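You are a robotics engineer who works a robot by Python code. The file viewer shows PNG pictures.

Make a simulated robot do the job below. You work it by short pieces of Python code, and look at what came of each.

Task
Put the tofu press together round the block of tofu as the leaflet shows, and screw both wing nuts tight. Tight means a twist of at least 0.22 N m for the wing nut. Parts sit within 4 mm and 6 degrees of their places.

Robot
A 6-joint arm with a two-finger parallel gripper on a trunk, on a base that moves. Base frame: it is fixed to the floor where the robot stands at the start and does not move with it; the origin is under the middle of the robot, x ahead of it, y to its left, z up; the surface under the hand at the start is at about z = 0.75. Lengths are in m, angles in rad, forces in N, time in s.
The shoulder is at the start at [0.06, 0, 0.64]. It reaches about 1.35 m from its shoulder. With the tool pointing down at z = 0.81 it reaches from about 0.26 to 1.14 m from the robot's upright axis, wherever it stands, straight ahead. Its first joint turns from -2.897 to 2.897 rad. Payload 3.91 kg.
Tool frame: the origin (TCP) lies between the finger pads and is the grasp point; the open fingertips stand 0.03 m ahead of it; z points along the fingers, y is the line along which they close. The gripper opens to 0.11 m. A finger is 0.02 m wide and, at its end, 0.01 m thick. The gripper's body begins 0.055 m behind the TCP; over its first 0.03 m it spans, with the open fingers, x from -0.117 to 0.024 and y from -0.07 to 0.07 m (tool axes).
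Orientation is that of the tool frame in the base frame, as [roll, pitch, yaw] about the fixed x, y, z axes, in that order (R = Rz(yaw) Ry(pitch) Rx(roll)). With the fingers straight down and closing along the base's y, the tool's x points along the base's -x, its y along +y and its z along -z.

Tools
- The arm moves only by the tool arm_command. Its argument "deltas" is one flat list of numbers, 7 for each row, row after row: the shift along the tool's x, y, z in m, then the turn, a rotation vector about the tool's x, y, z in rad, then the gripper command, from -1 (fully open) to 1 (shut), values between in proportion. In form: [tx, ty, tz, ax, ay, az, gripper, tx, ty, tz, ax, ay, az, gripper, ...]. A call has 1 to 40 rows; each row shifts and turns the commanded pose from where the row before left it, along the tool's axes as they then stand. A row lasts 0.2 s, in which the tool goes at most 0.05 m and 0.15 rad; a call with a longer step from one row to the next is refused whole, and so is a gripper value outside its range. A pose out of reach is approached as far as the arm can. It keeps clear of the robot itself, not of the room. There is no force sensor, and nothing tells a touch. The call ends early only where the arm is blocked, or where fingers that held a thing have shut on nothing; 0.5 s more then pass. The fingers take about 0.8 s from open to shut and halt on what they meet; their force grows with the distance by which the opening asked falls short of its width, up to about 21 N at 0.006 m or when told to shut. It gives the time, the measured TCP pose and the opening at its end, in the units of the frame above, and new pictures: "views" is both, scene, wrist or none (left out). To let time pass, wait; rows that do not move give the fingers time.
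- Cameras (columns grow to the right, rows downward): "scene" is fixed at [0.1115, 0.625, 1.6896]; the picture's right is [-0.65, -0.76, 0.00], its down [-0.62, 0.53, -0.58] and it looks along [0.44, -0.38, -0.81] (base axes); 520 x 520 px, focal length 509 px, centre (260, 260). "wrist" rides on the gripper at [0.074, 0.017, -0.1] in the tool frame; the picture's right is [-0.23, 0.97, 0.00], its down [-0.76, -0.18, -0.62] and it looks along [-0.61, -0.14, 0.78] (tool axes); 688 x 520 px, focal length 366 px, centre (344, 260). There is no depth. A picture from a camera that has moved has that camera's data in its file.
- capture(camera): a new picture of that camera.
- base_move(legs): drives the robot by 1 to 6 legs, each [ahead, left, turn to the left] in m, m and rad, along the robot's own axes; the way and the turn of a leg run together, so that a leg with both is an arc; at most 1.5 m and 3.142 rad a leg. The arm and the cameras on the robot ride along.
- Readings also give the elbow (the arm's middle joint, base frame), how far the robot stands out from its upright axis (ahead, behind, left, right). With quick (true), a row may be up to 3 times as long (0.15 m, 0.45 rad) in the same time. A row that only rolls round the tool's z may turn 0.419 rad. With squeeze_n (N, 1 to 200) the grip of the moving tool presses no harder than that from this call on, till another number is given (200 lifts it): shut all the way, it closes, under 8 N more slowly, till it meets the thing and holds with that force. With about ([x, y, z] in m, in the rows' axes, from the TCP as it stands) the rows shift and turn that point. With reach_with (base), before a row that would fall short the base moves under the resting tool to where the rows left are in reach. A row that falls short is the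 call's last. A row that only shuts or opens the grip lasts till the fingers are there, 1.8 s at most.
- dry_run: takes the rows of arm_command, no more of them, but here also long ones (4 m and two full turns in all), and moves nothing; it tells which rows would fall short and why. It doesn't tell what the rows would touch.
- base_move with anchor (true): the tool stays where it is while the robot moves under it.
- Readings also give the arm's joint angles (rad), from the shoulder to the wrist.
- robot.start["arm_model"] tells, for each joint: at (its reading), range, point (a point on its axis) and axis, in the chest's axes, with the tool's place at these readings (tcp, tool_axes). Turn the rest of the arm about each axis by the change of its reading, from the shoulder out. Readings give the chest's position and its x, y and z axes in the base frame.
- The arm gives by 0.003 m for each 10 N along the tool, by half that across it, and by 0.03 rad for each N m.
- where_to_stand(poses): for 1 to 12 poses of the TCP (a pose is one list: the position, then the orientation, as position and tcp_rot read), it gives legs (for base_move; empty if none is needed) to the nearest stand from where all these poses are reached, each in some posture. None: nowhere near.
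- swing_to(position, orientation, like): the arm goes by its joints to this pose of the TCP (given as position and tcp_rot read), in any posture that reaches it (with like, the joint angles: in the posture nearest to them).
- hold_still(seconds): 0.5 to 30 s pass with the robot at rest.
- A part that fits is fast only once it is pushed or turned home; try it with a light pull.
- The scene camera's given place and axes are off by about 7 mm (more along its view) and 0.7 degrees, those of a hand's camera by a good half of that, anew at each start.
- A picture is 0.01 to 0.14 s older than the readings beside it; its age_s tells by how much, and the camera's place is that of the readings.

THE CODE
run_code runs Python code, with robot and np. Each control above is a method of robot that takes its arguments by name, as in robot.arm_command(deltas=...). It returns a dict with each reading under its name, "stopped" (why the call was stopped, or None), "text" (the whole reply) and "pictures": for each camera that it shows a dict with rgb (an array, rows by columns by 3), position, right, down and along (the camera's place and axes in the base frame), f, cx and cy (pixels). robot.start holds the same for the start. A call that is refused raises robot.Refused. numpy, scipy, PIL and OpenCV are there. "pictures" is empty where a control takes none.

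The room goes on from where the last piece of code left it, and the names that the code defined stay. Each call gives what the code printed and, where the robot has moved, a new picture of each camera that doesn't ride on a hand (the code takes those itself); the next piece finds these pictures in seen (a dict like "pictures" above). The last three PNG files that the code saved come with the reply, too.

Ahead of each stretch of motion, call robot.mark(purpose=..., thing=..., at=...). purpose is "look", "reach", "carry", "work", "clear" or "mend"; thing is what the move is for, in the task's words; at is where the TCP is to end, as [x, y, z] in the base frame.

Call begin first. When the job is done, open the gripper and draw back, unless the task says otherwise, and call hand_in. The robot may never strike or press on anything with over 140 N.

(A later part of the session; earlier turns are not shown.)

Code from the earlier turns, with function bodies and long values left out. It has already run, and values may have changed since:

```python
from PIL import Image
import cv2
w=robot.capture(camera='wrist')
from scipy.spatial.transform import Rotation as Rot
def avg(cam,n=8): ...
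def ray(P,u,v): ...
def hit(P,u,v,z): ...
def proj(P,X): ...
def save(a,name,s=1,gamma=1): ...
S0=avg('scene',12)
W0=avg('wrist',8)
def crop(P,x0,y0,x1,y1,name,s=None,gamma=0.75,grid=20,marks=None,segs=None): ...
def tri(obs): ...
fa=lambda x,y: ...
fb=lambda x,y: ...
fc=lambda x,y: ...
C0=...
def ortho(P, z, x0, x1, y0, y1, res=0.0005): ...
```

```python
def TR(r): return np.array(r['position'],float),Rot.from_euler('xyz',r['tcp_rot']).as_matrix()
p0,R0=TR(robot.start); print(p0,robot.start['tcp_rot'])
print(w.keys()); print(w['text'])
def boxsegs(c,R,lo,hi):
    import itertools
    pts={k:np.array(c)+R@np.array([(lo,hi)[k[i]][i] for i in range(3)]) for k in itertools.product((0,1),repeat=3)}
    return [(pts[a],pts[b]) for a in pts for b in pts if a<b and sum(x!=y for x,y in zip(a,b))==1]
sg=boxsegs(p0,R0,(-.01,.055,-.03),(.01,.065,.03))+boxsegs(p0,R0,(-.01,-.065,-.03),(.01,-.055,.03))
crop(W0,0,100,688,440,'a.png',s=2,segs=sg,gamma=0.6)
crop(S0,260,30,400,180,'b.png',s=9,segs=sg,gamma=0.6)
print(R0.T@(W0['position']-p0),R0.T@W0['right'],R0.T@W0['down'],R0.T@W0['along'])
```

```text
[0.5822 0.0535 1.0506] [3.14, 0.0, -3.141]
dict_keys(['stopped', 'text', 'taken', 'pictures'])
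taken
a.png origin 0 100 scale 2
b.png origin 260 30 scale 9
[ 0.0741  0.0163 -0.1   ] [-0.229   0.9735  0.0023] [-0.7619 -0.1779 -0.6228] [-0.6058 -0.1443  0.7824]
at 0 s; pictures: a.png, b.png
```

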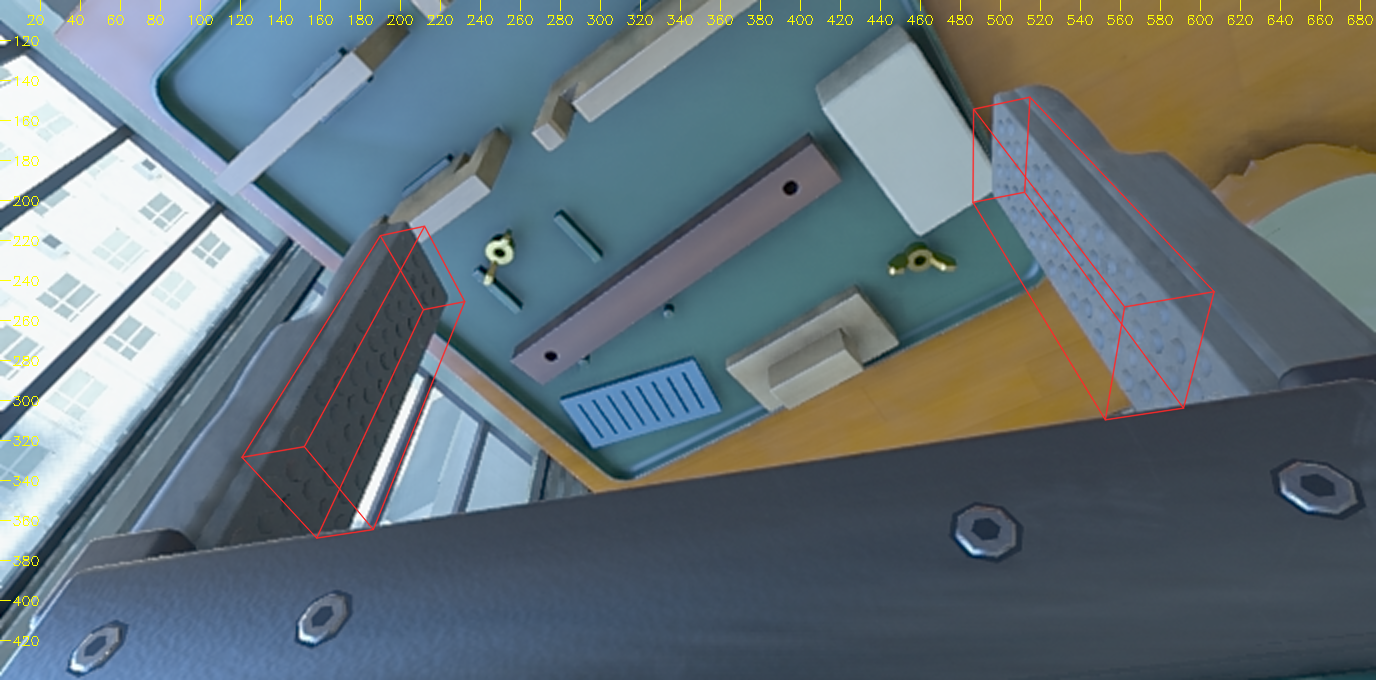

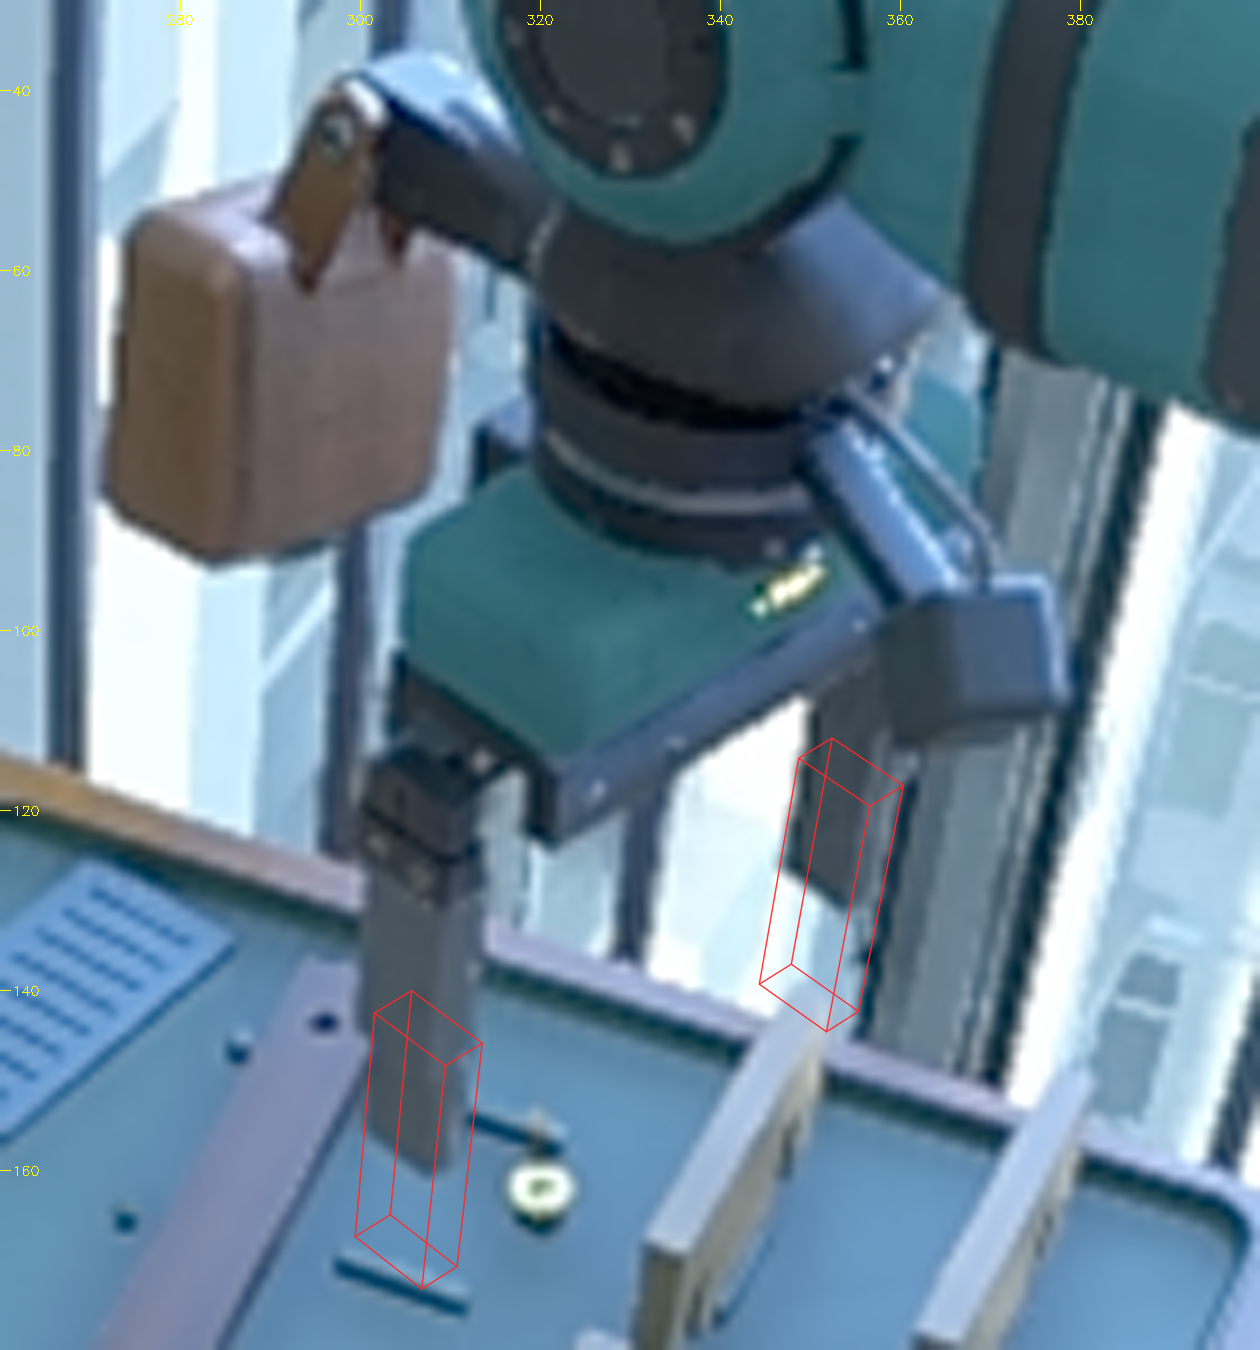

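```python
from scipy.optimize import least_squares
def corr(P,e):
    # e: shift (cam axes) , rotvec (cam axes)
    Rc=np.stack([P['right'],P['down'],P['along']],1); U,_,Vt=np.linalg.svd(Rc); Rc=U@Vt
    Q=dict(P); Q['position']=np.array(P['position'])+Rc@e[:3]; R2=Rc@Rot.from_rotvec(e[3:6]).as_matrix()
    Q['right'],Q['down'],Q['along']=R2.T
    return Q
ff=lambda x,y:(260+x/9,30+y/9)
tipsS=[((-.01,.065,.03),ff(368,1128)),((.01,.065,.03),ff(432,1180)),((-.01,-.055,.03),ff(783,868)),((.01,-.055,.03),ff(848,912))]
keys=[k for k in C0 if k not in('EA3','EA4')]
def zof(k,x):
    zf=x[12]
    if k[2]=='b': return zf
    return zf+{'ba':0.015,'nu':0.012,'ma':0.004,'to':0.032,'fo':0.01,'LB':x[13],'LA':x[13],'EA':x[14],'EB':x[14]}[k[:2]]
def res(x):
    S=corr(S0,x[:6]);W=corr(W0,x[6:12]);r=[]
    for k in keys:
        X=hit(W,*fc(*C0[k][1]),zof(k,x)); r+=list((proj(S,X)-fa(*C0[k][0]))/0.5)
    for t,uv in tipsS: r+=list((proj(S,p0+R0@t)-uv)/1.0)
    r+=list(x[:3]/[.005,.005,.012])+list(x[3:6]/0.012)+list(x[6:9]/[.003,.003,.007])+list(x[9:12]/0.007)+[(x[12]-0.753)/0.004]
    return r
o=least_squares(res,np.r_[np.zeros(12),0.753,0.06,0.055]); print(o.x,o.cost,len(o.fun))
Sc=corr(S0,o.x[:6]);Wc=corr(W0,o.x[6:12])
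for k in keys: print(k,hit(Wc,*fc(*C0[k][1]),zof(k,o.x)))
G={'g1':(622,285),'g2':(664,303),'g3':(848,395),'g4':(890,414),'g5':(558,928),'g6':(607,952),'g7':(320,803),'p1':(786,298),'p2':(412,958)}
for k,p in G.items(): print(k,hit(Sc,*fb(*p),0.768))
def height(P,base,uv):
    zs=np.arange(base[2],base[2]+0.2,0.0002); X=np.c_[np.tile(base[:2],(len(zs),1)),zs]; d=np.linalg.norm(proj(P,X)-uv,axis=1); return zs[d.argmin()],d.min()
b=hit(Sc,*fb(786,298),0.768); print(height(Sc,b,fb(786,165)),height(Sc,b,fb(786,103)))
for z in(0.055,0.07,0.085):
  print(z,[R0.T@(hit(Sc,*ff(*q),p0[2]+z)-p0) for q in[(100,497),(213,567),(432,497)]])
```

```text
[ 0.0001  0.0069  0.01   -0.0133 -0.0036  0.0082  0.0018  0.0016  0.0055  0.0005  0.0022 -0.0012  0.7527  0.0636  0.0562] 21.20253785827273 91
barh1 [0.725  0.082  0.7677]
barh2 [ 0.8163 -0.0974  0.7677]
nut1 [0.7952 0.1541 0.7647]
nut2 [ 0.7302 -0.1008  0.7647]
mat1 [0.9064 0.0051 0.7567]
mat2 [ 0.8505 -0.0035  0.7567]
mat3 [ 0.8677 -0.1097  0.7567]
mat4 [ 0.9251 -0.1026  0.7567]
tofu1 [0.7632 0.1506 0.7847]
tofu2 [0.6729 0.1049 0.7847]
tofu3 [0.6499 0.1508 0.7847]
fol1 [0.8597 0.018  0.7627]
fol2 [0.8139 0.1145 0.7627]
fol3 [0.8634 0.1384 0.7627]
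LB1 [0.5984 0.0928 0.8162]
LB2 [0.5891 0.0876 0.8162]
LB3 [ 0.6302 -0.0122  0.8162]
LB4 [ 0.6415 -0.0073  0.8162]
LBe1 [0.5895 0.1157 0.8162]
LBe2 [0.5794 0.1107 0.8162]
LBe3 [ 0.6402 -0.0363  0.8162]
LBe4 [ 0.6515 -0.0312  0.8162]
LA3 [ 0.5609 -0.0414  0.8162]
LA4 [ 0.5715 -0.0369  0.8162]
LAe3 [ 0.571  -0.0656  0.8162]
LAe4 [ 0.5817 -0.0607  0.8162]
EB1 [ 0.6678 -0.0702  0.8089]
EB2 [ 0.6575 -0.0755  0.8089]
EA1 [ 0.598  -0.1001  0.8089]
EA2 [ 0.5873 -0.1044  0.8089]
LBb2 [0.5788 0.1129 0.7527]
EAb1 [ 0.597  -0.0991  0.7527]
EAb2 [ 0.5874 -0.1028  0.7527]
EBb1 [ 0.6661 -0.0692  0.7527]
EBb2 [ 0.657  -0.0735  0.7527]
g1 [0.4858 0.3798 0.768 ]
g2 [0.4738 0.3744 0.768 ]
g3 [0.4192 0.3538 0.768 ]
g4 [0.4074 0.3487 0.768 ]
g5 [0.358  0.5042 0.768 ]
g6 [0.3453 0.4985 0.768 ]
g7 [0.4229 0.5308 0.768 ]
p1 [0.4526 0.3476 0.768 ]
p2 [0.3761 0.5365 0.768 ]
(np.float64(0.8469999999999913), np.float64(0.5225650387528835)) (np.float64(0.8803999999999876), np.float64(0.7660435602745622))
0.055 [array([-0.1145,  0.0471, -0.0549]), array([-0.083 ,  0.0451, -0.0549]), array([-0.0705, -0.0028, -0.055 ])]
0.07 [array([-0.0991,  0.0609, -0.0699]), array([-0.0685,  0.0589, -0.0699]), array([-0.0563,  0.0123, -0.07  ])]
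0.085 [array([-0.0838,  0.0747, -0.0849]), array([-0.054 ,  0.0728, -0.0849]), array([-0.0421,  0.0274, -0.085 ])]
at 0 s; pictures: none, as the robot has not moved
```

```python
D=np.diag([-1.,1,-1])
def Ry(deg): return Rot.from_euler('z',deg,degrees=True).as_matrix()@D
def gcmd(wd): return float(np.clip(1-2*wd/0.11,-1,1))
ST={'p':p0.copy(),'R':Ry(0),'g':-1.0,'last':robot.start}
LOG=[]
def rows_from(poses):
    p,R=ST['p'],ST['R'];rows=[]
    for q,Q,g in poses:
        rows.append(list(R.T@(q-p))+list(Rot.from_matrix(R.T@Q).as_rotvec())+[g]);p,R=q,Q
    return rows
def send(poses,**kw):
    r=None
    for i in range(0,len(poses),40):
        ch=poses[i:i+40]; rows=rows_from(ch)
        r=robot.arm_command(deltas=[float(v) for row in rows for v in row],**kw)
        ST['p'],ST['R'],ST['g']=np.array(ch[-1][0]),ch[-1][1],ch[-1][2]; ST['last']=r
        p,R=TR(r); LOG.append((ST['p'].copy(),ST['R'].copy(),r))
        print('t',r['clock'],'pos',p,'err mm',np.round((p-ST['p'])*1e3,1),'rot err mrad',np.round(Rot.from_matrix(R@ST['R'].T).as_rotvec()*1e3,1),'w',r['gripper_width'],'q7',r['joint angles'][6],'stopped',r['stopped'])
        if r['stopped']: print(r['text']); break
    return r
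def plan(pts,Rend=None,g=None,v=0.04,wv=0.13,rspan=(0,1),gspan=(0,1),blend=0.03,n=None):
    # smooth path through pts (corners rounded), eased at both ends
    P=[ST['p']]+[np.array(q,float) for q in pts]; path=[P[0]]
    for i in range(1,len(P)-1):
        a,b,c=P[i-1],P[i],P[i+1]; la,lc=np.linalg.norm(b-a),np.linalg.norm(c-b)
        bl=blend[i-1] if hasattr(blend,'__len__') else blend
        A=b+(a-b)/la*min(bl,la*(0.5 if i>1 else 0.99));Cc=b+(c-b)/lc*min(bl,lc*(0.5 if i<len(P)-2 else 0.99))
        path+=[(1-t)**2*A+2*t*(1-t)*b+t*t*Cc for t in np.linspace(0,1,15)]
    path=np.array(path+[P[-1]]); s=np.r_[0,np.cumsum(np.linalg.norm(np.diff(path,axis=0),axis=1))]; L=s[-1]
    R0_=ST['R']; Rend=R0_ if Rend is None else Rend; rv=Rot.from_matrix(Rend@R0_.T).as_rotvec()
    g0=ST['g']; g=g0 if g is None else g
    def prof(t,a=0.25):
        vm=1/(1-a); return np.where(t<a,vm*t*t/(2*a),np.where(t>1-a,1-vm*(1-t)**2/(2*a),vm*(t-a/2)))
    for N in ([n] if n else range(1,200)):
        f=prof(np.arange(N+1)/N); fr=np.clip((f-rspan[0])/(rspan[1]-rspan[0]),0,1); fg=np.clip((f-gspan[0])/(gspan[1]-gspan[0]),0,1)
        if np.diff(f).max()*L<=v and np.diff(fr).max()*np.linalg.norm(rv)<=wv: break
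    return [(np.array([np.interp(f[i]*L,s,path[:,k]) for k in range(3)]),Rot.from_rotvec(rv*fr[i]).as_matrix()@R0_,float(g0+(g-g0)*fg[i])) for i in range(1,N+1)]
def go(pts,Rend=None,g=None,kw={},**k): return send(plan(pts,Rend,g,**k),**kw)
def grip(g,n=1,**kw): return send([(ST['p'],ST['R'],g)]*n,**kw)
V={}
def shot(name,n=6):
    P=avg('wrist',n); P['cmd']=(ST['p'].copy(),ST['R'].copy()); P['meas']=TR(ST['last']); P['w']=ST['last']['gripper_width']; P['q']=ST['last']['joint angles']; V[name]=P; return P
W0['cmd']=(p0.copy(),Ry(0));W0['meas']=(p0,R0);W0['w']=0.11;W0['q']=robot.start['joint angles'];V['w0']=W0
robot.mark(purpose='reach',thing='first long wall',at=[0.545,0.011,0.826])
go([(0.560,0.028,0.97)],Ry(-42),gcmd(0.085)); shot('w1')
go([(0.545,0.011,0.89)],Ry(-67.5),gcmd(0.05)); shot('w2')
for k in V:
    P=V[k]
    for nm in('cmd','meas'):
        p,R=P[nm]; print(k,nm,R.T@(P['position']-p),R.T@P['right'],R.T@P['along'])
crop(V['w1'],0,0,688,400,'a.png',s=2);crop(V['w2'],0,0,688,400,'b.png',s=2)
```

```text
t 3.0 pos [0.5572 0.0268 0.9697] err mm [-2.8 -1.2 -0.3] rot err mrad [ 2.2  3.4 -4.6] w 0.0858 q7 0.789 stopped None
t 4.5 pos [0.5405 0.0113 0.8896] err mm [-4.5  0.3 -0.4] rot err mrad [-1.2 -2.2  2.5] w 0.0501 q7 1.201 stopped None
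w0 cmd [ 0.0741  0.0161 -0.1   ] [-0.2284  0.9736  0.0007] [-0.6059 -0.1427  0.7826]
w0 meas [ 0.0741  0.0163 -0.1   ] [-0.229   0.9735  0.0023] [-0.6058 -0.1443  0.7824]
w1 cmd [ 0.073   0.0161 -0.1017] [-0.23    0.9732  0.0007] [-0.6031 -0.1431  0.7847]
w1 meas [ 0.0722  0.0185 -0.1017] [-0.2256  0.9742 -0.0008] [-0.6069 -0.1398  0.7824]
w2 cmd [ 0.0747  0.0149 -0.1002] [-0.2266  0.974  -0.0007] [-0.6101 -0.1414  0.7796]
w2 meas [ 0.0724  0.0193 -0.1007] [-0.229   0.9735  0.0013] [-0.6082 -0.1442  0.7806]
a.png origin 0 0 scale 2
b.png origin 0 0 scale 2
at 5 s; pictures: scene, a.png, b.png
```

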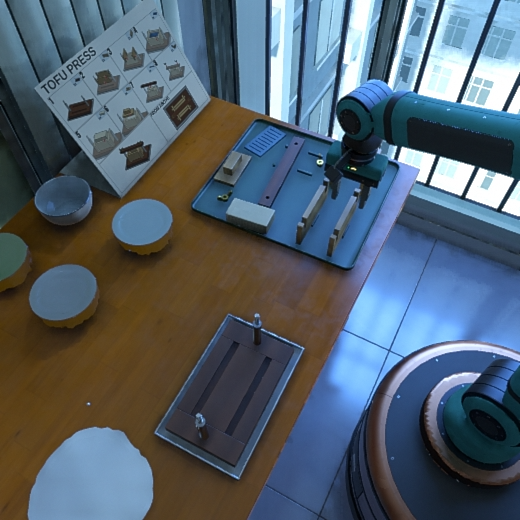

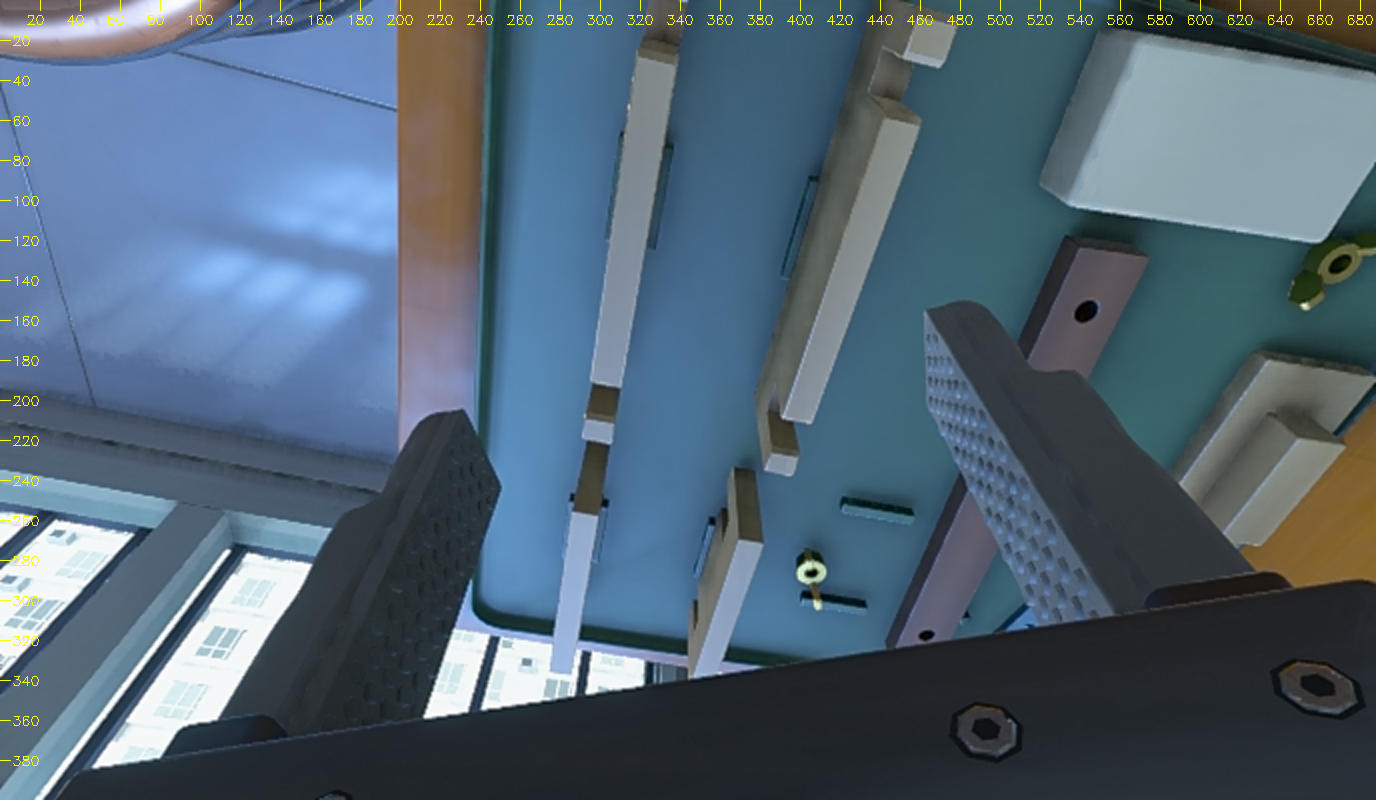

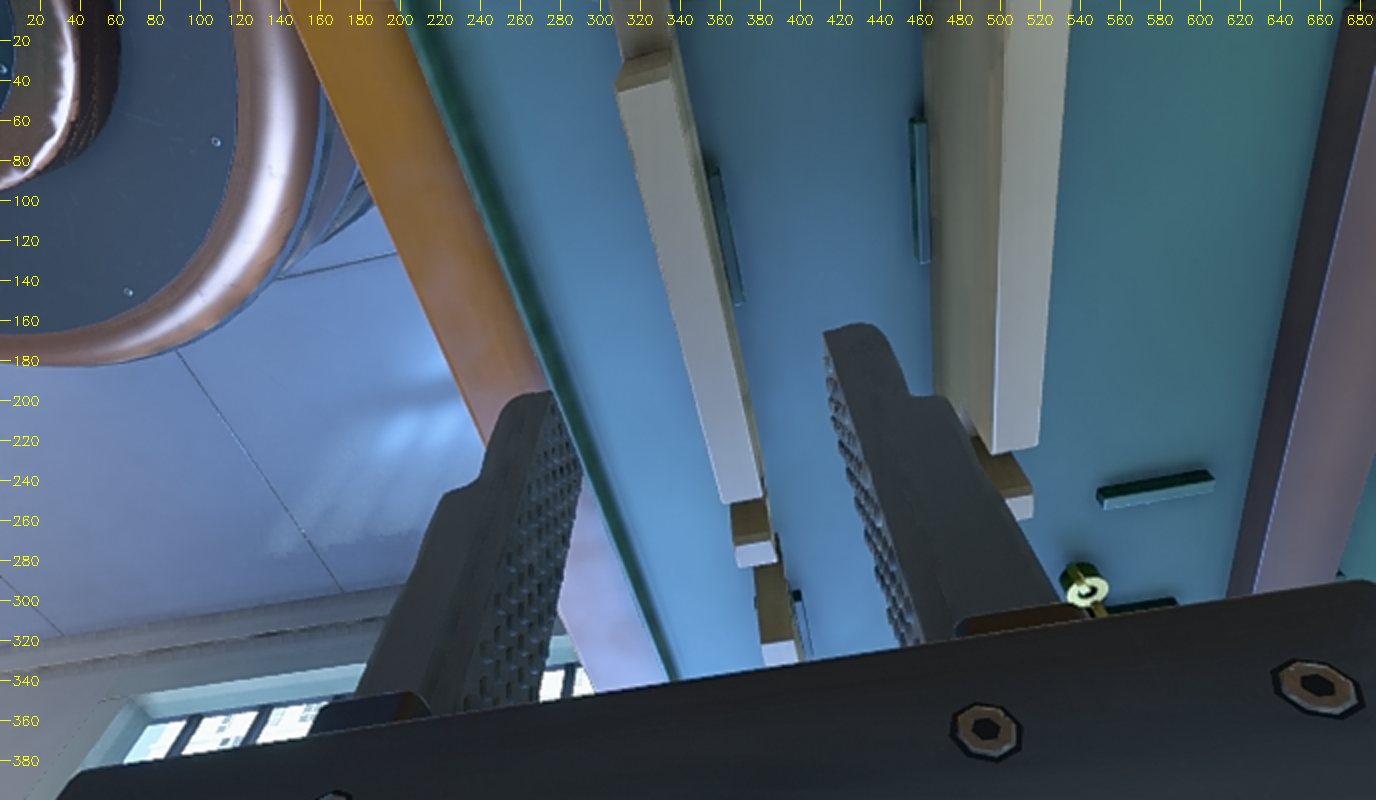

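```python
print(ST['last']['text'])
print(V['w2']['position'],V['w2']['along'])
for i in range(3):
    P=robot.capture(camera='wrist')['pictures']['wrist'];print(P['position'],P['along'],P['right'],np.abs(P['rgb']-V['w2']['rgb']).mean())
r=robot.hold_still(seconds=0.5);print(r['text'])
P=robot.capture(camera='wrist')['pictures']['wrist'];print(P['position'],P['along'],P['right'])
print(robot.dry_run(deltas=[0,0,0.01,0,0,0,0])['text'])
```

```text
clock: 4.5
position: [0.5405, 0.0113, 0.8896]
tcp_rot: [3.14, 0.002, 1.966]
gripper_width: 0.0501
joint angles: [-0.024, -0.166, 0.0, 2.07, -0.002, 1.234, 1.201]
elbow: [0.0071, -0.0016, 1.2341]
joints allow a turn about the tool's z of: [1.745, -4.189]
robot x, y, heading: [0.0026, -0.001, -0.002]
stands out: [0.632, 0.305, 0.305, 0.305]
chest position: [0.0618, 0.0007, 0.6391]
chest axes: [[1.0, 0.0, -0.0021], [0.0, 1.0, 0.0], [0.0021, 0.0, 1.0]]
[0.5302 0.0857 0.9902] [ 0.1028 -0.6178 -0.7796]
[0.5302 0.0857 0.9902] [ 0.1028 -0.6178 -0.7796] [0.9866 0.1634 0.0007] 3.1737344
[0.5302 0.0857 0.9902] [ 0.1028 -0.6178 -0.7796] [0.9866 0.1634 0.0007] 1.9736762
[0.5302 0.0857 0.9902] [ 0.1028 -0.6178 -0.7796] [0.9866 0.1634 0.0007] 5.1191616
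clock: 5.0
position: [0.5406, 0.0113, 0.8894]
tcp_rot: [3.14, 0.004, 1.966]
gripper_width: 0.0501
joint angles: [-0.024, -0.166, 0.0, 2.07, -0.003, 1.234, 1.203]
elbow: [0.0071, -0.0016, 1.2341]
robot x, y, heading: [0.0026, -0.001, -0.002]
stands out: [0.632, 0.305, 0.305, 0.305]
chest position: [0.0618, 0.0007, 0.6391]
chest axes: [[1.0, 0.0, -0.0022], [0.0, 1.0, 0.0], [0.0022, 0.0, 1.0]]
[0.5302 0.0858 0.99  ] [ 0.1037 -0.6184 -0.779 ] [0.9865 0.1641 0.0012]
every row is in reach
at 5 s; pictures: scene
```

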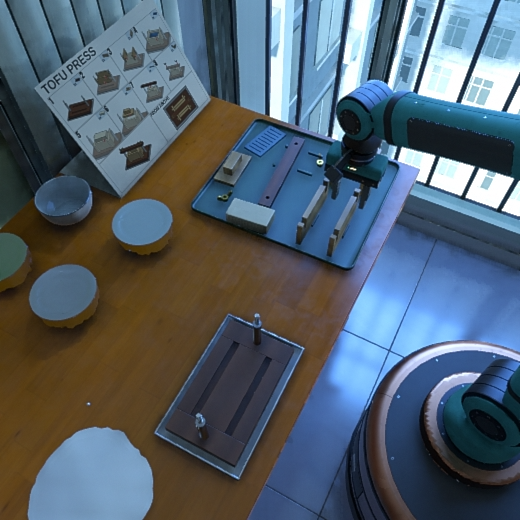

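```python
shot('w2')
crop(V['w1'],190,0,580,345,'a.png',s=4);crop(V['w2'],240,0,630,345,'b.png',s=4);crop(V['w0'],170,120,560,300,'c.png',s=4)
```

```text
a.png origin 190 0 scale 4
b.png origin 240 0 scale 4
c.png origin 170 120 scale 4
at 5 s; pictures: a.png, b.png, c.png
```

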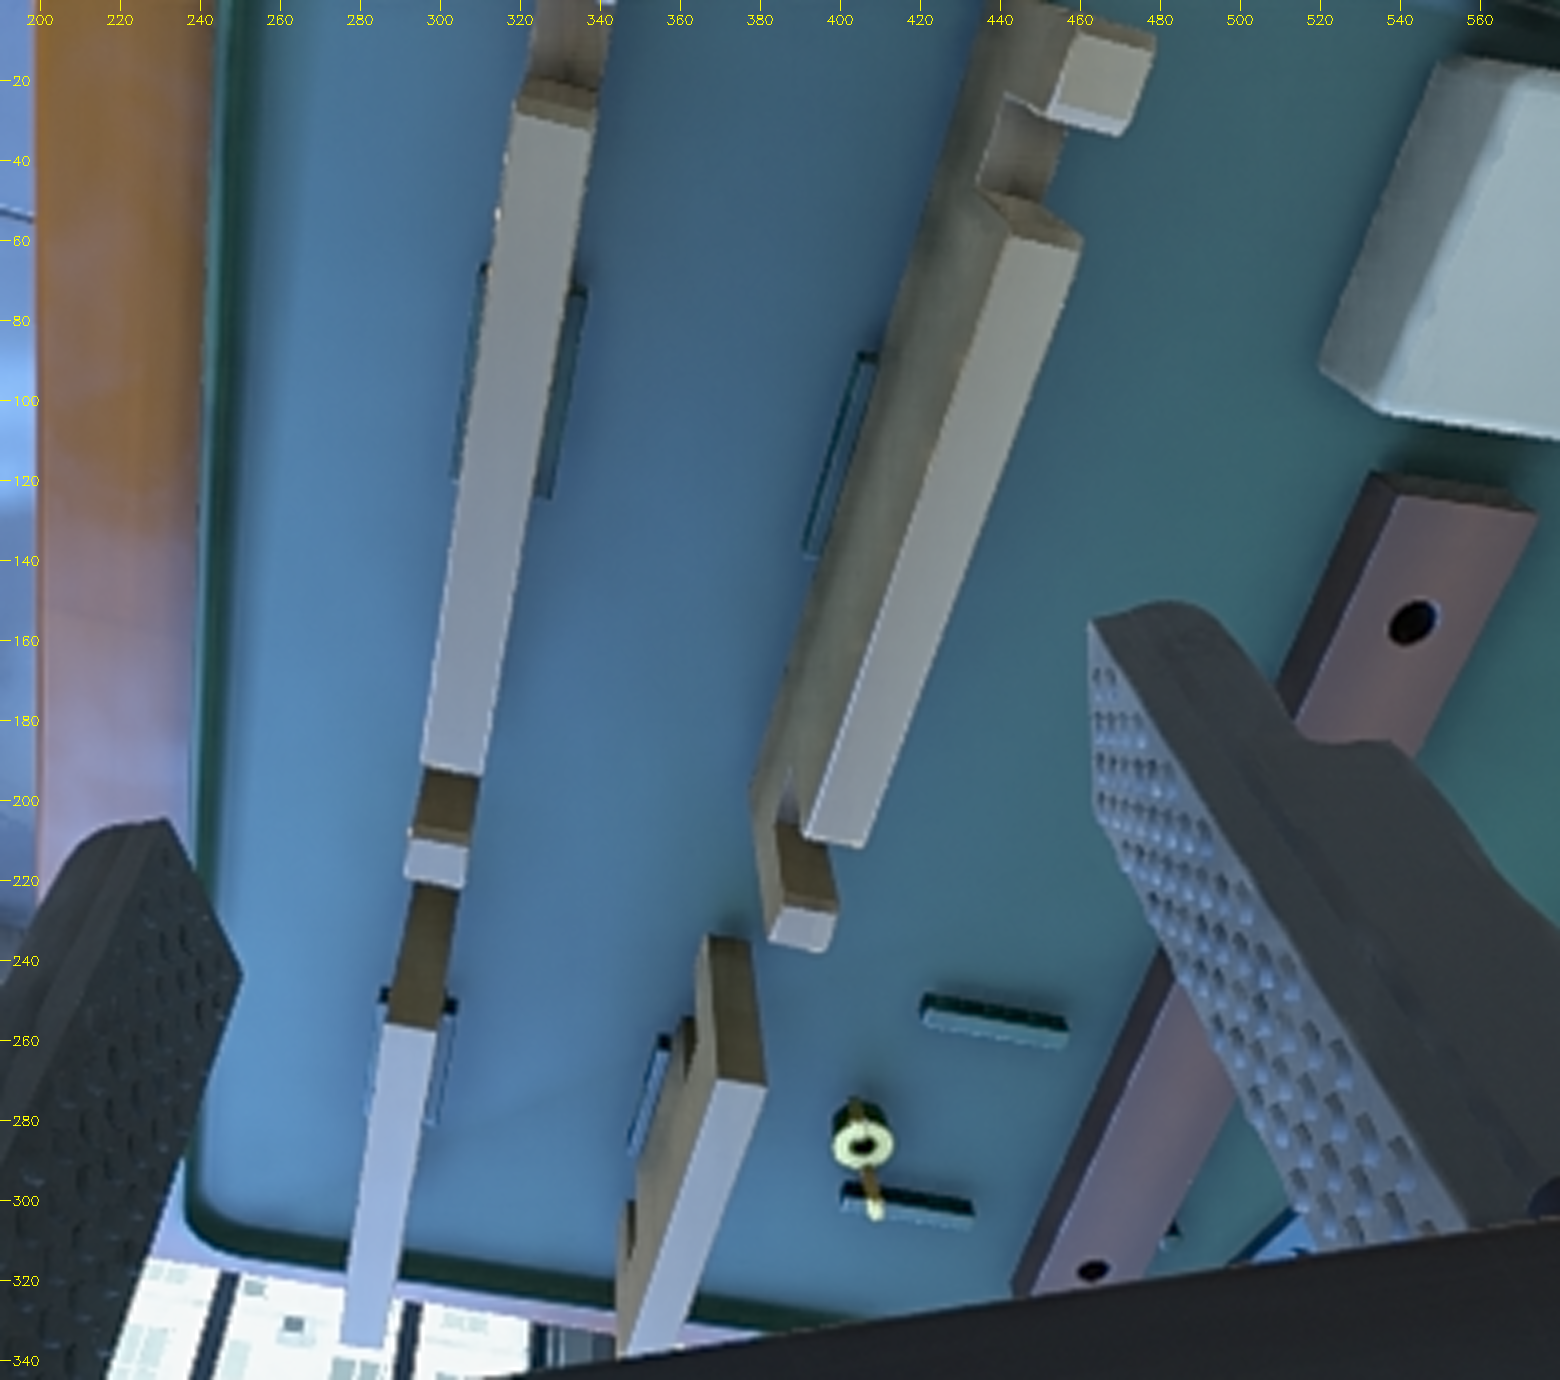

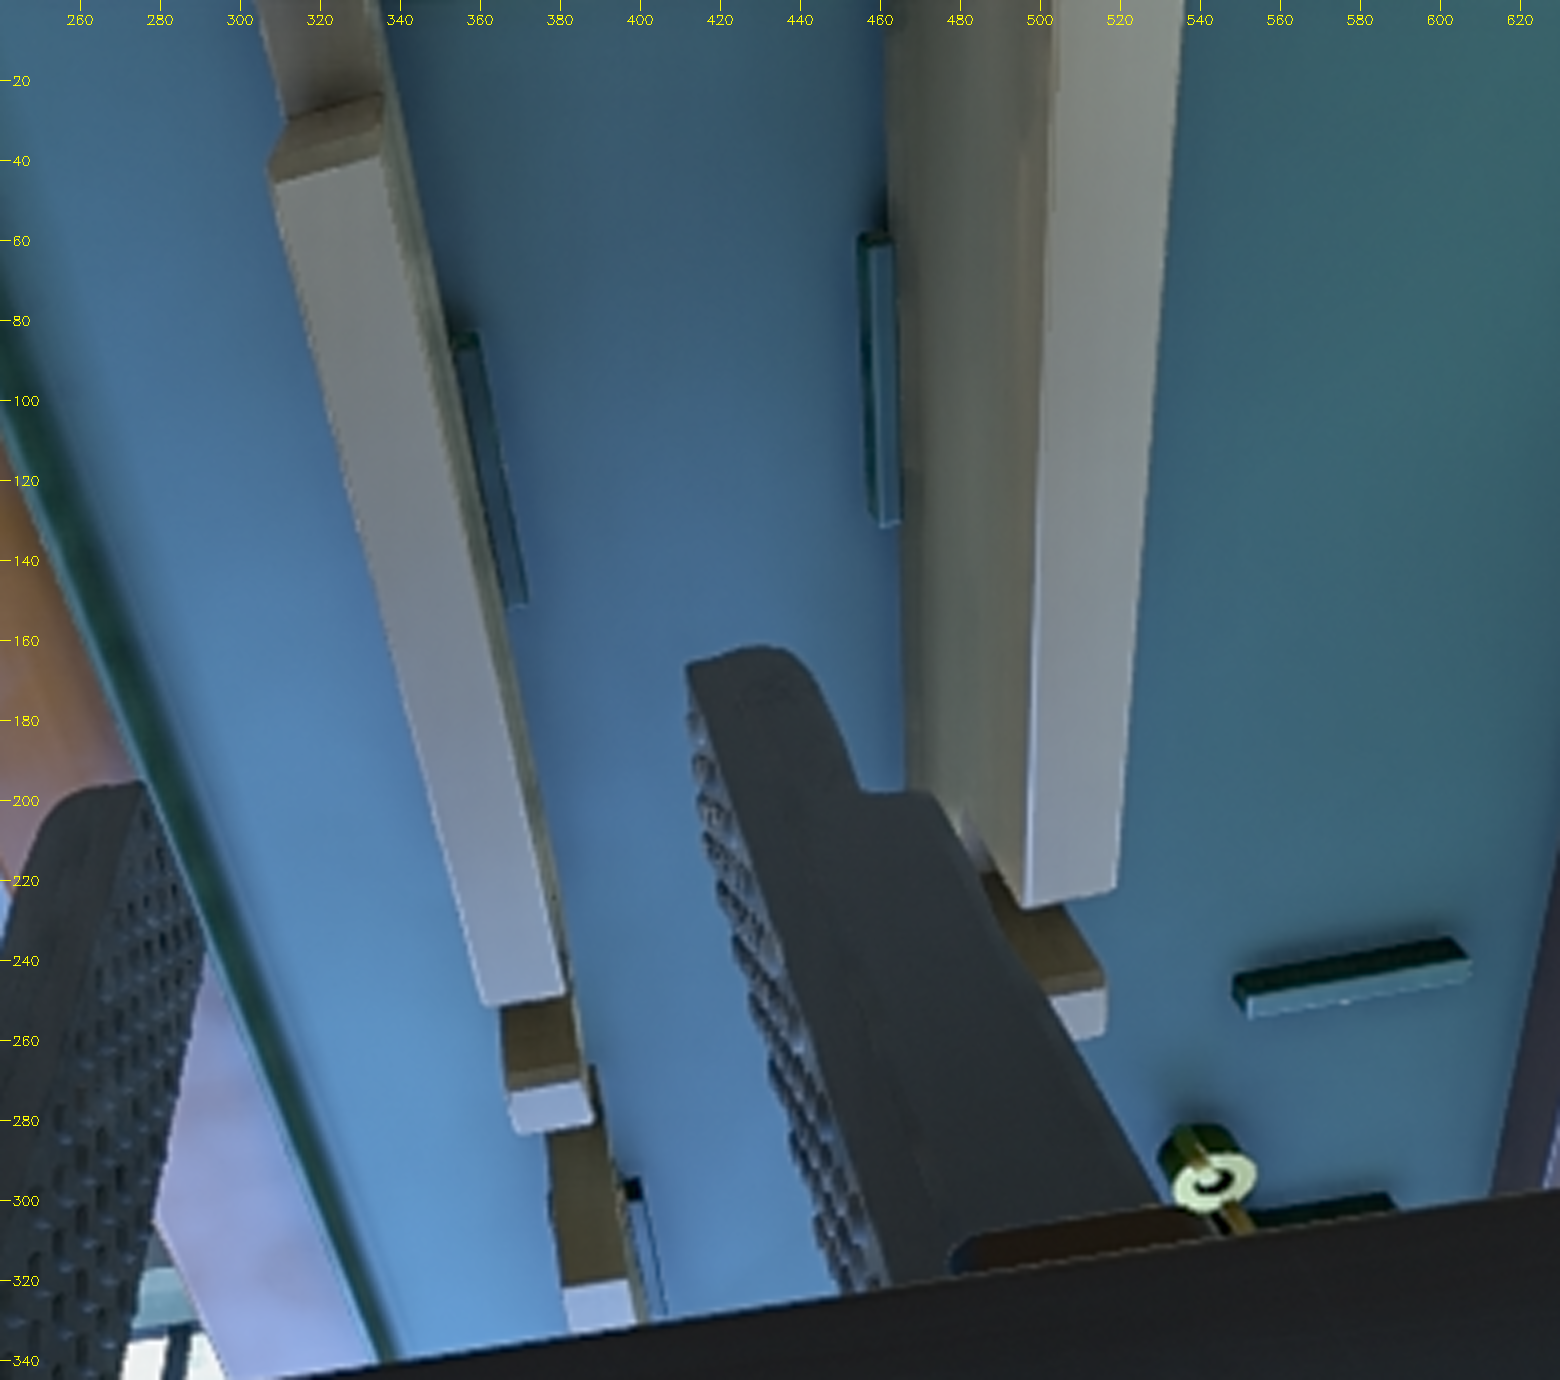

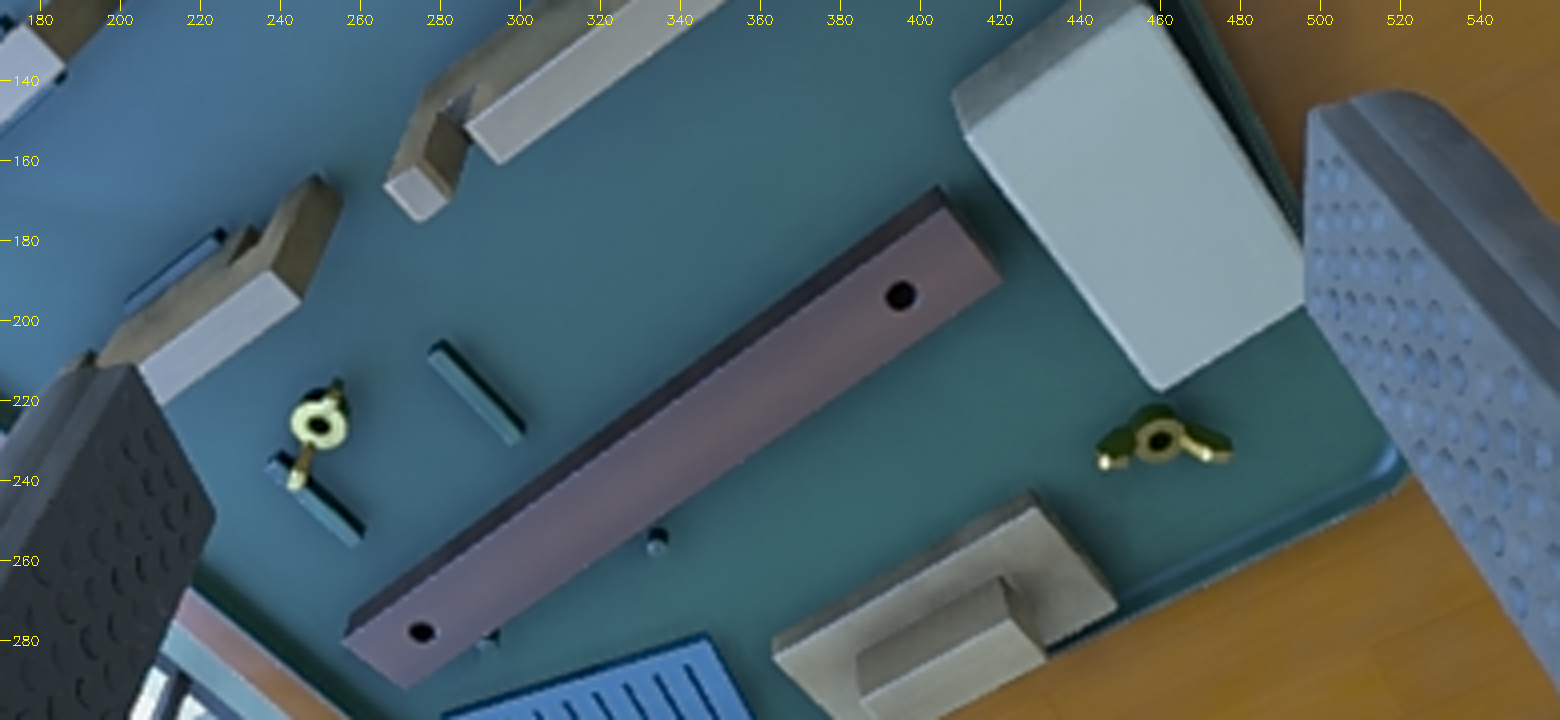

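```python
OBS={}; FOBS=[]
def add(view,org,s,d):
    for k,(x,y) in d.items(): OBS.setdefault(k,{})[view]=np.array([org[0]+x/s,org[1]+y/s])
add('w0',(90,0),4,{k:v[1] for k,v in C0.items()})
add('w0',(170,120),4,{'barc1':(1003,279),'barc2':(947,207),'rib1':(427,352),'rib2':(513,445)})
add('w1',(190,0),4,{'LA2':(513,110),'LA1':(592,126),'LA3':(421,766),'LA4':(483,775),'LAe3':(404,877),'LAe4':(463,888),'LB2':(1007,233),'LB1':(1080,250),'LB3':(802,837),'LB4':(863,849),'LBe3':(768,944),'LBe4':(826,953),'EA2':(384,1022),'EA1':(436,1030),'EA3':(340,1342),'EA4':(387,1348),'EB2':(716,1077),'EB1':(767,1086),'EBb2':(708,934),'EBb1':(749,940),'nut2':(862,1144),'barh1':(1413,623),'barh2':(1093,1270),'barc1':(1537,513),'barc2':(1398,489),'rib1':(922,1026),'rib2':(1066,1049),'LBe2':(1076,33),'LBe1':(1153,52)})
add('w1',(0,0),2,{'nut1':(1340,263)})
add('w2',(240,0),4,{'LA2':(273,185),'LA1':(380,157),'LA3':(483,1007),'LA4':(566,993),'LAe3':(517,1136),'LAe4':(594,1122),'LB3':(1024,909),'LB4':(1116,890),'LBe4':(1105,1033),'EA2':(563,1289),'EA1':(628,1278),'nut2':(1213,1180),'rib1':(1250,1018),'rib2':(1472,977)})
def addf(wd,org,s,d):
    for (sx,sy),(x,y) in d.items(): FOBS.append((wd,sx,sy,np.array([org[0]+x/s,org[1]+y/s])))
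addf(0.11,(170,120),4,{(1,-1):(135,365),(-1,-1):(216,516),(1,1):(1308,108),(-1,1):(1305,300)})
addf(0.0855,(190,0),4,{(1,-1):(167,817),(-1,-1):(243,975),(1,1):(1088,620),(-1,1):(1094,812)})
addf(0.0501,(240,0),4,{(1,-1):(142,780),(1,1):(685,665)})
th=np.radians(13.2);al=np.radians(38.5)
Mp=np.array([0.074,0.01735,-0.1]); a_=np.array([-np.cos(th)*np.sin(al),-np.sin(th)*np.sin(al),np.cos(al)]); r_=np.array([-np.sin(th),np.cos(th),0]); MR=np.stack([r_,np.cross(a_,r_),a_],1)
def tool_from_cam(P):
    Rc=np.stack([P['right'],P['down'],P['along']],1);U,_,Vt=np.linalg.svd(Rc);Rc=U@Vt
    R=Rc@MR.T; return np.array(P['position'])-R@Mp,R
def camof(p,R,he,P=None):
    Q=dict(P) if P else {'f':365.5,'cx':344.,'cy':260.}
    Q['position']=p+R@(Mp+MR@he[:3]); Q['right'],Q['down'],Q['along']=(R@MR@Rot.from_rotvec(he[3:6]).as_matrix()).T
    return Q
def BA(src,sp=0.0004,sr=0.001,verbose=True):
    views=sorted({v for o in OBS.values() for v in o if len(o)>1}); names=[k for k in OBS if len(OBS[k])>1]
    base={v:(tool_from_cam(V[v]) if src=='cam' else V[v][src]) for v in views}
    X0=np.array([tri([(V[v],*uv) for v,uv in OBS[k].items()])[0] for k in names]); nv=len(views)
    def cams(x): return {v:camof(base[v][0]+x[8+6*i:11+6*i],Rot.from_rotvec(x[11+6*i:14+6*i]).as_matrix()@base[v][1],x[:6],V[v]) for i,v in enumerate(views)}
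    idx={v:[i for i,k in enumerate(names) if v in OBS[k]] for v in views}; uvs={v:np.array([OBS[names[i]][v] for i in idx[v]]) for v in views}
    def f(x):
        Cm=cams(x);X=x[8+6*nv:].reshape(-1,3);r=[((proj(Cm[v],X[idx[v]])-uvs[v])/0.4).ravel() for v in views]
        T=camof(np.zeros(3),np.eye(3),x[:6])
        r+=[(proj(T,[sx*x[6],sy*(wd/2+x[7]),0.03])-uv)/0.6 for wd,sx,sy,uv in FOBS]
        r+=[x[:3]/[.003,.003,.007],x[3:6]/.007,(x[8:8+6*nv].reshape(-1,6)/([sp]*3+[sr]*3)).ravel()]
        return np.concatenate(r)
    o=least_squares(f,np.r_[np.zeros(6),0.01,0,np.zeros(6*nv),X0.ravel()],x_scale=0.001,loss='soft_l1')
    sd=np.sqrt(np.diag(np.linalg.inv(o.jac.T@o.jac)))
    if verbose: print(src,'cost',o.cost,len(o.fun)-len(o.x),'he',o.x[:8]*1e3,'sd',sd[:8]*1e3);print(views);print(o.x[8:8+6*nv].reshape(-1,6)*1e3)
    return o.x[:6],cams(o.x),dict(zip(names,o.x[8+6*nv:].reshape(-1,3)))
for src in('cmd','meas','cam'): HE,CAM,PT=BA(src)
for k,v in PT.items(): print(k,v)
```

```text
cmd cost 27.48012764699496 72 he [  0.3183  -0.8553   8.1942  -8.7633 -10.2366  -1.8899   9.6406   0.7324] sd [0.6979 0.548  1.0675 3.9483 4.4358 1.9455 0.1362 0.3242]
['w0', 'w1', 'w2']
[[ 0.3627 -0.0369  0.1499 -0.302  -1.0528  1.3704]
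 [-0.0973 -0.1179 -0.2776  0.2293  1.1544 -0.8008]
 [-0.1935  0.1615  0.0899 -0.0409 -0.2492 -0.1027]]
meas cost 26.830316027895705 72 he [-0.4215  0.9179  6.9543  2.0479 -5.5595 -0.9877  9.6776  1.1777] sd [0.6748 0.5374 1.0962 3.7572 4.1677 1.8756 0.1325 0.3624]
['w0', 'w1', 'w2']
[[-0.6465 -0.1258 -0.0261  0.0126  0.1209  0.3056]
 [ 0.2484  0.2154 -0.0134  0.3096  0.0442  0.6325]
 [ 0.1365 -0.0707  0.0396 -0.345   0.0643 -1.8992]]
cam cost 25.771821853895393 72 he [-0.2041 -0.5478  7.7133 -7.2072 -6.9254 -0.6619  9.6589  0.878 ] sd [0.6543 0.49   0.9773 3.5791 4.1177 1.8828 0.129  0.3052]
['w0', 'w1', 'w2']
[[ 0.0564  0.1122  0.1976  0.1886 -0.467   0.8404]
 [-0.3465 -0.2095 -0.7633 -0.0521  1.0116 -0.4322]
 [ 0.2405  0.0791  0.1975 -0.1302 -0.2097 -0.2758]]
barh1 [0.7281 0.0763 0.7639]
barh2 [ 0.8197 -0.1054  0.765 ]
nut1 [0.8017 0.1493 0.7574]
nut2 [ 0.733  -0.1088  0.7606]
LB1 [0.5939 0.0864 0.8363]
LB2 [0.5888 0.0821 0.8206]
LB3 [ 0.6307 -0.017   0.8166]
LB4 [ 0.6422 -0.0124  0.8159]
LBe1 [0.5886 0.1093 0.8239]
LBe2 [0.581  0.1058 0.8134]
LBe3 [ 0.6402 -0.0406  0.8176]
LBe4 [ 0.6524 -0.0364  0.8156]
LA3 [ 0.5612 -0.0455  0.817 ]
LA4 [ 0.5719 -0.0409  0.8172]
LAe3 [ 0.5709 -0.0694  0.8172]
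LAe4 [ 0.5819 -0.0649  0.8169]
EB1 [ 0.6658 -0.0731  0.8142]
EB2 [ 0.6572 -0.0801  0.8101]
EA1 [ 0.597  -0.102   0.8139]
EA2 [ 0.5863 -0.1058  0.8147]
EA3 [ 0.6299 -0.2099  0.8117]
EA4 [ 0.6416 -0.2082  0.8091]
EBb1 [ 0.6654 -0.0733  0.7568]
EBb2 [ 0.656  -0.0775  0.757 ]
barc1 [0.7293 0.1055 0.7639]
barc2 [0.7078 0.0928 0.7545]
rib1 [ 0.7163 -0.0656  0.7626]
rib2 [ 0.7559 -0.0517  0.7591]
LA2 [0.5202 0.0529 0.815 ]
LA1 [0.5305 0.0585 0.8243]
at 5 s; pictures: none, as the robot has not moved
```

```python
def sync():
    P=robot.capture(camera='wrist')['pictures']['wrist']; p,R=tool_from_cam(P)
    print(' sync: cam-cmd mm',np.round((p-ST['p'])*1e3,1),'mrad',np.round(Rot.from_matrix(R@ST['R'].T).as_rotvec()*1e3,1))
    ST['p'],ST['R']=p,R
def peek():
    P=robot.capture(camera='wrist')['pictures']['wrist']; p,R=tool_from_cam(P)
    print(' peek: cam',p,'cam-cmd mm',np.round((p-ST['p'])*1e3,1),'mrad',np.round(Rot.from_matrix(R@ST['R'].T).as_rotvec()*1e3,1)); return p,R
sync()
go([(0.546,0.006,0.86),(0.546,0.006,0.827)],Ry(-67.4),gcmd(0.032),v=0.025); peek(); P=shot('w3')
def C(name): return camof(*tool_from_cam(V[name]),HE,V[name])
def Rz(deg): return Rot.from_euler('z',deg,degrees=True).as_matrix()
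crop(C('w3'),200,0,600,345,'a.png',s=4,segs=boxsegs([0.546,0.006,0.817],Rz(22.6),(-.006,-.0535,-.06),(.006,.0535,0)))
```

```text
sync: cam-cmd mm [-2.1 -0.7  0.4] mrad [-5.5 -2.1  2.5]
t 6.4 pos [0.5456 0.0077 0.8285] err mm [-0.4  1.7  1.5] rot err mrad [ 5.6 -0.5  0.8] w 0.0321 q7 1.185 stopped None
 peek: cam [0.5452 0.0066 0.8272] cam-cmd mm [-0.8  0.6  0.2] mrad [ 5.9 -2.2  3. ]
a.png origin 200 0 scale 4
at 6 s; pictures: scene, a.png
```

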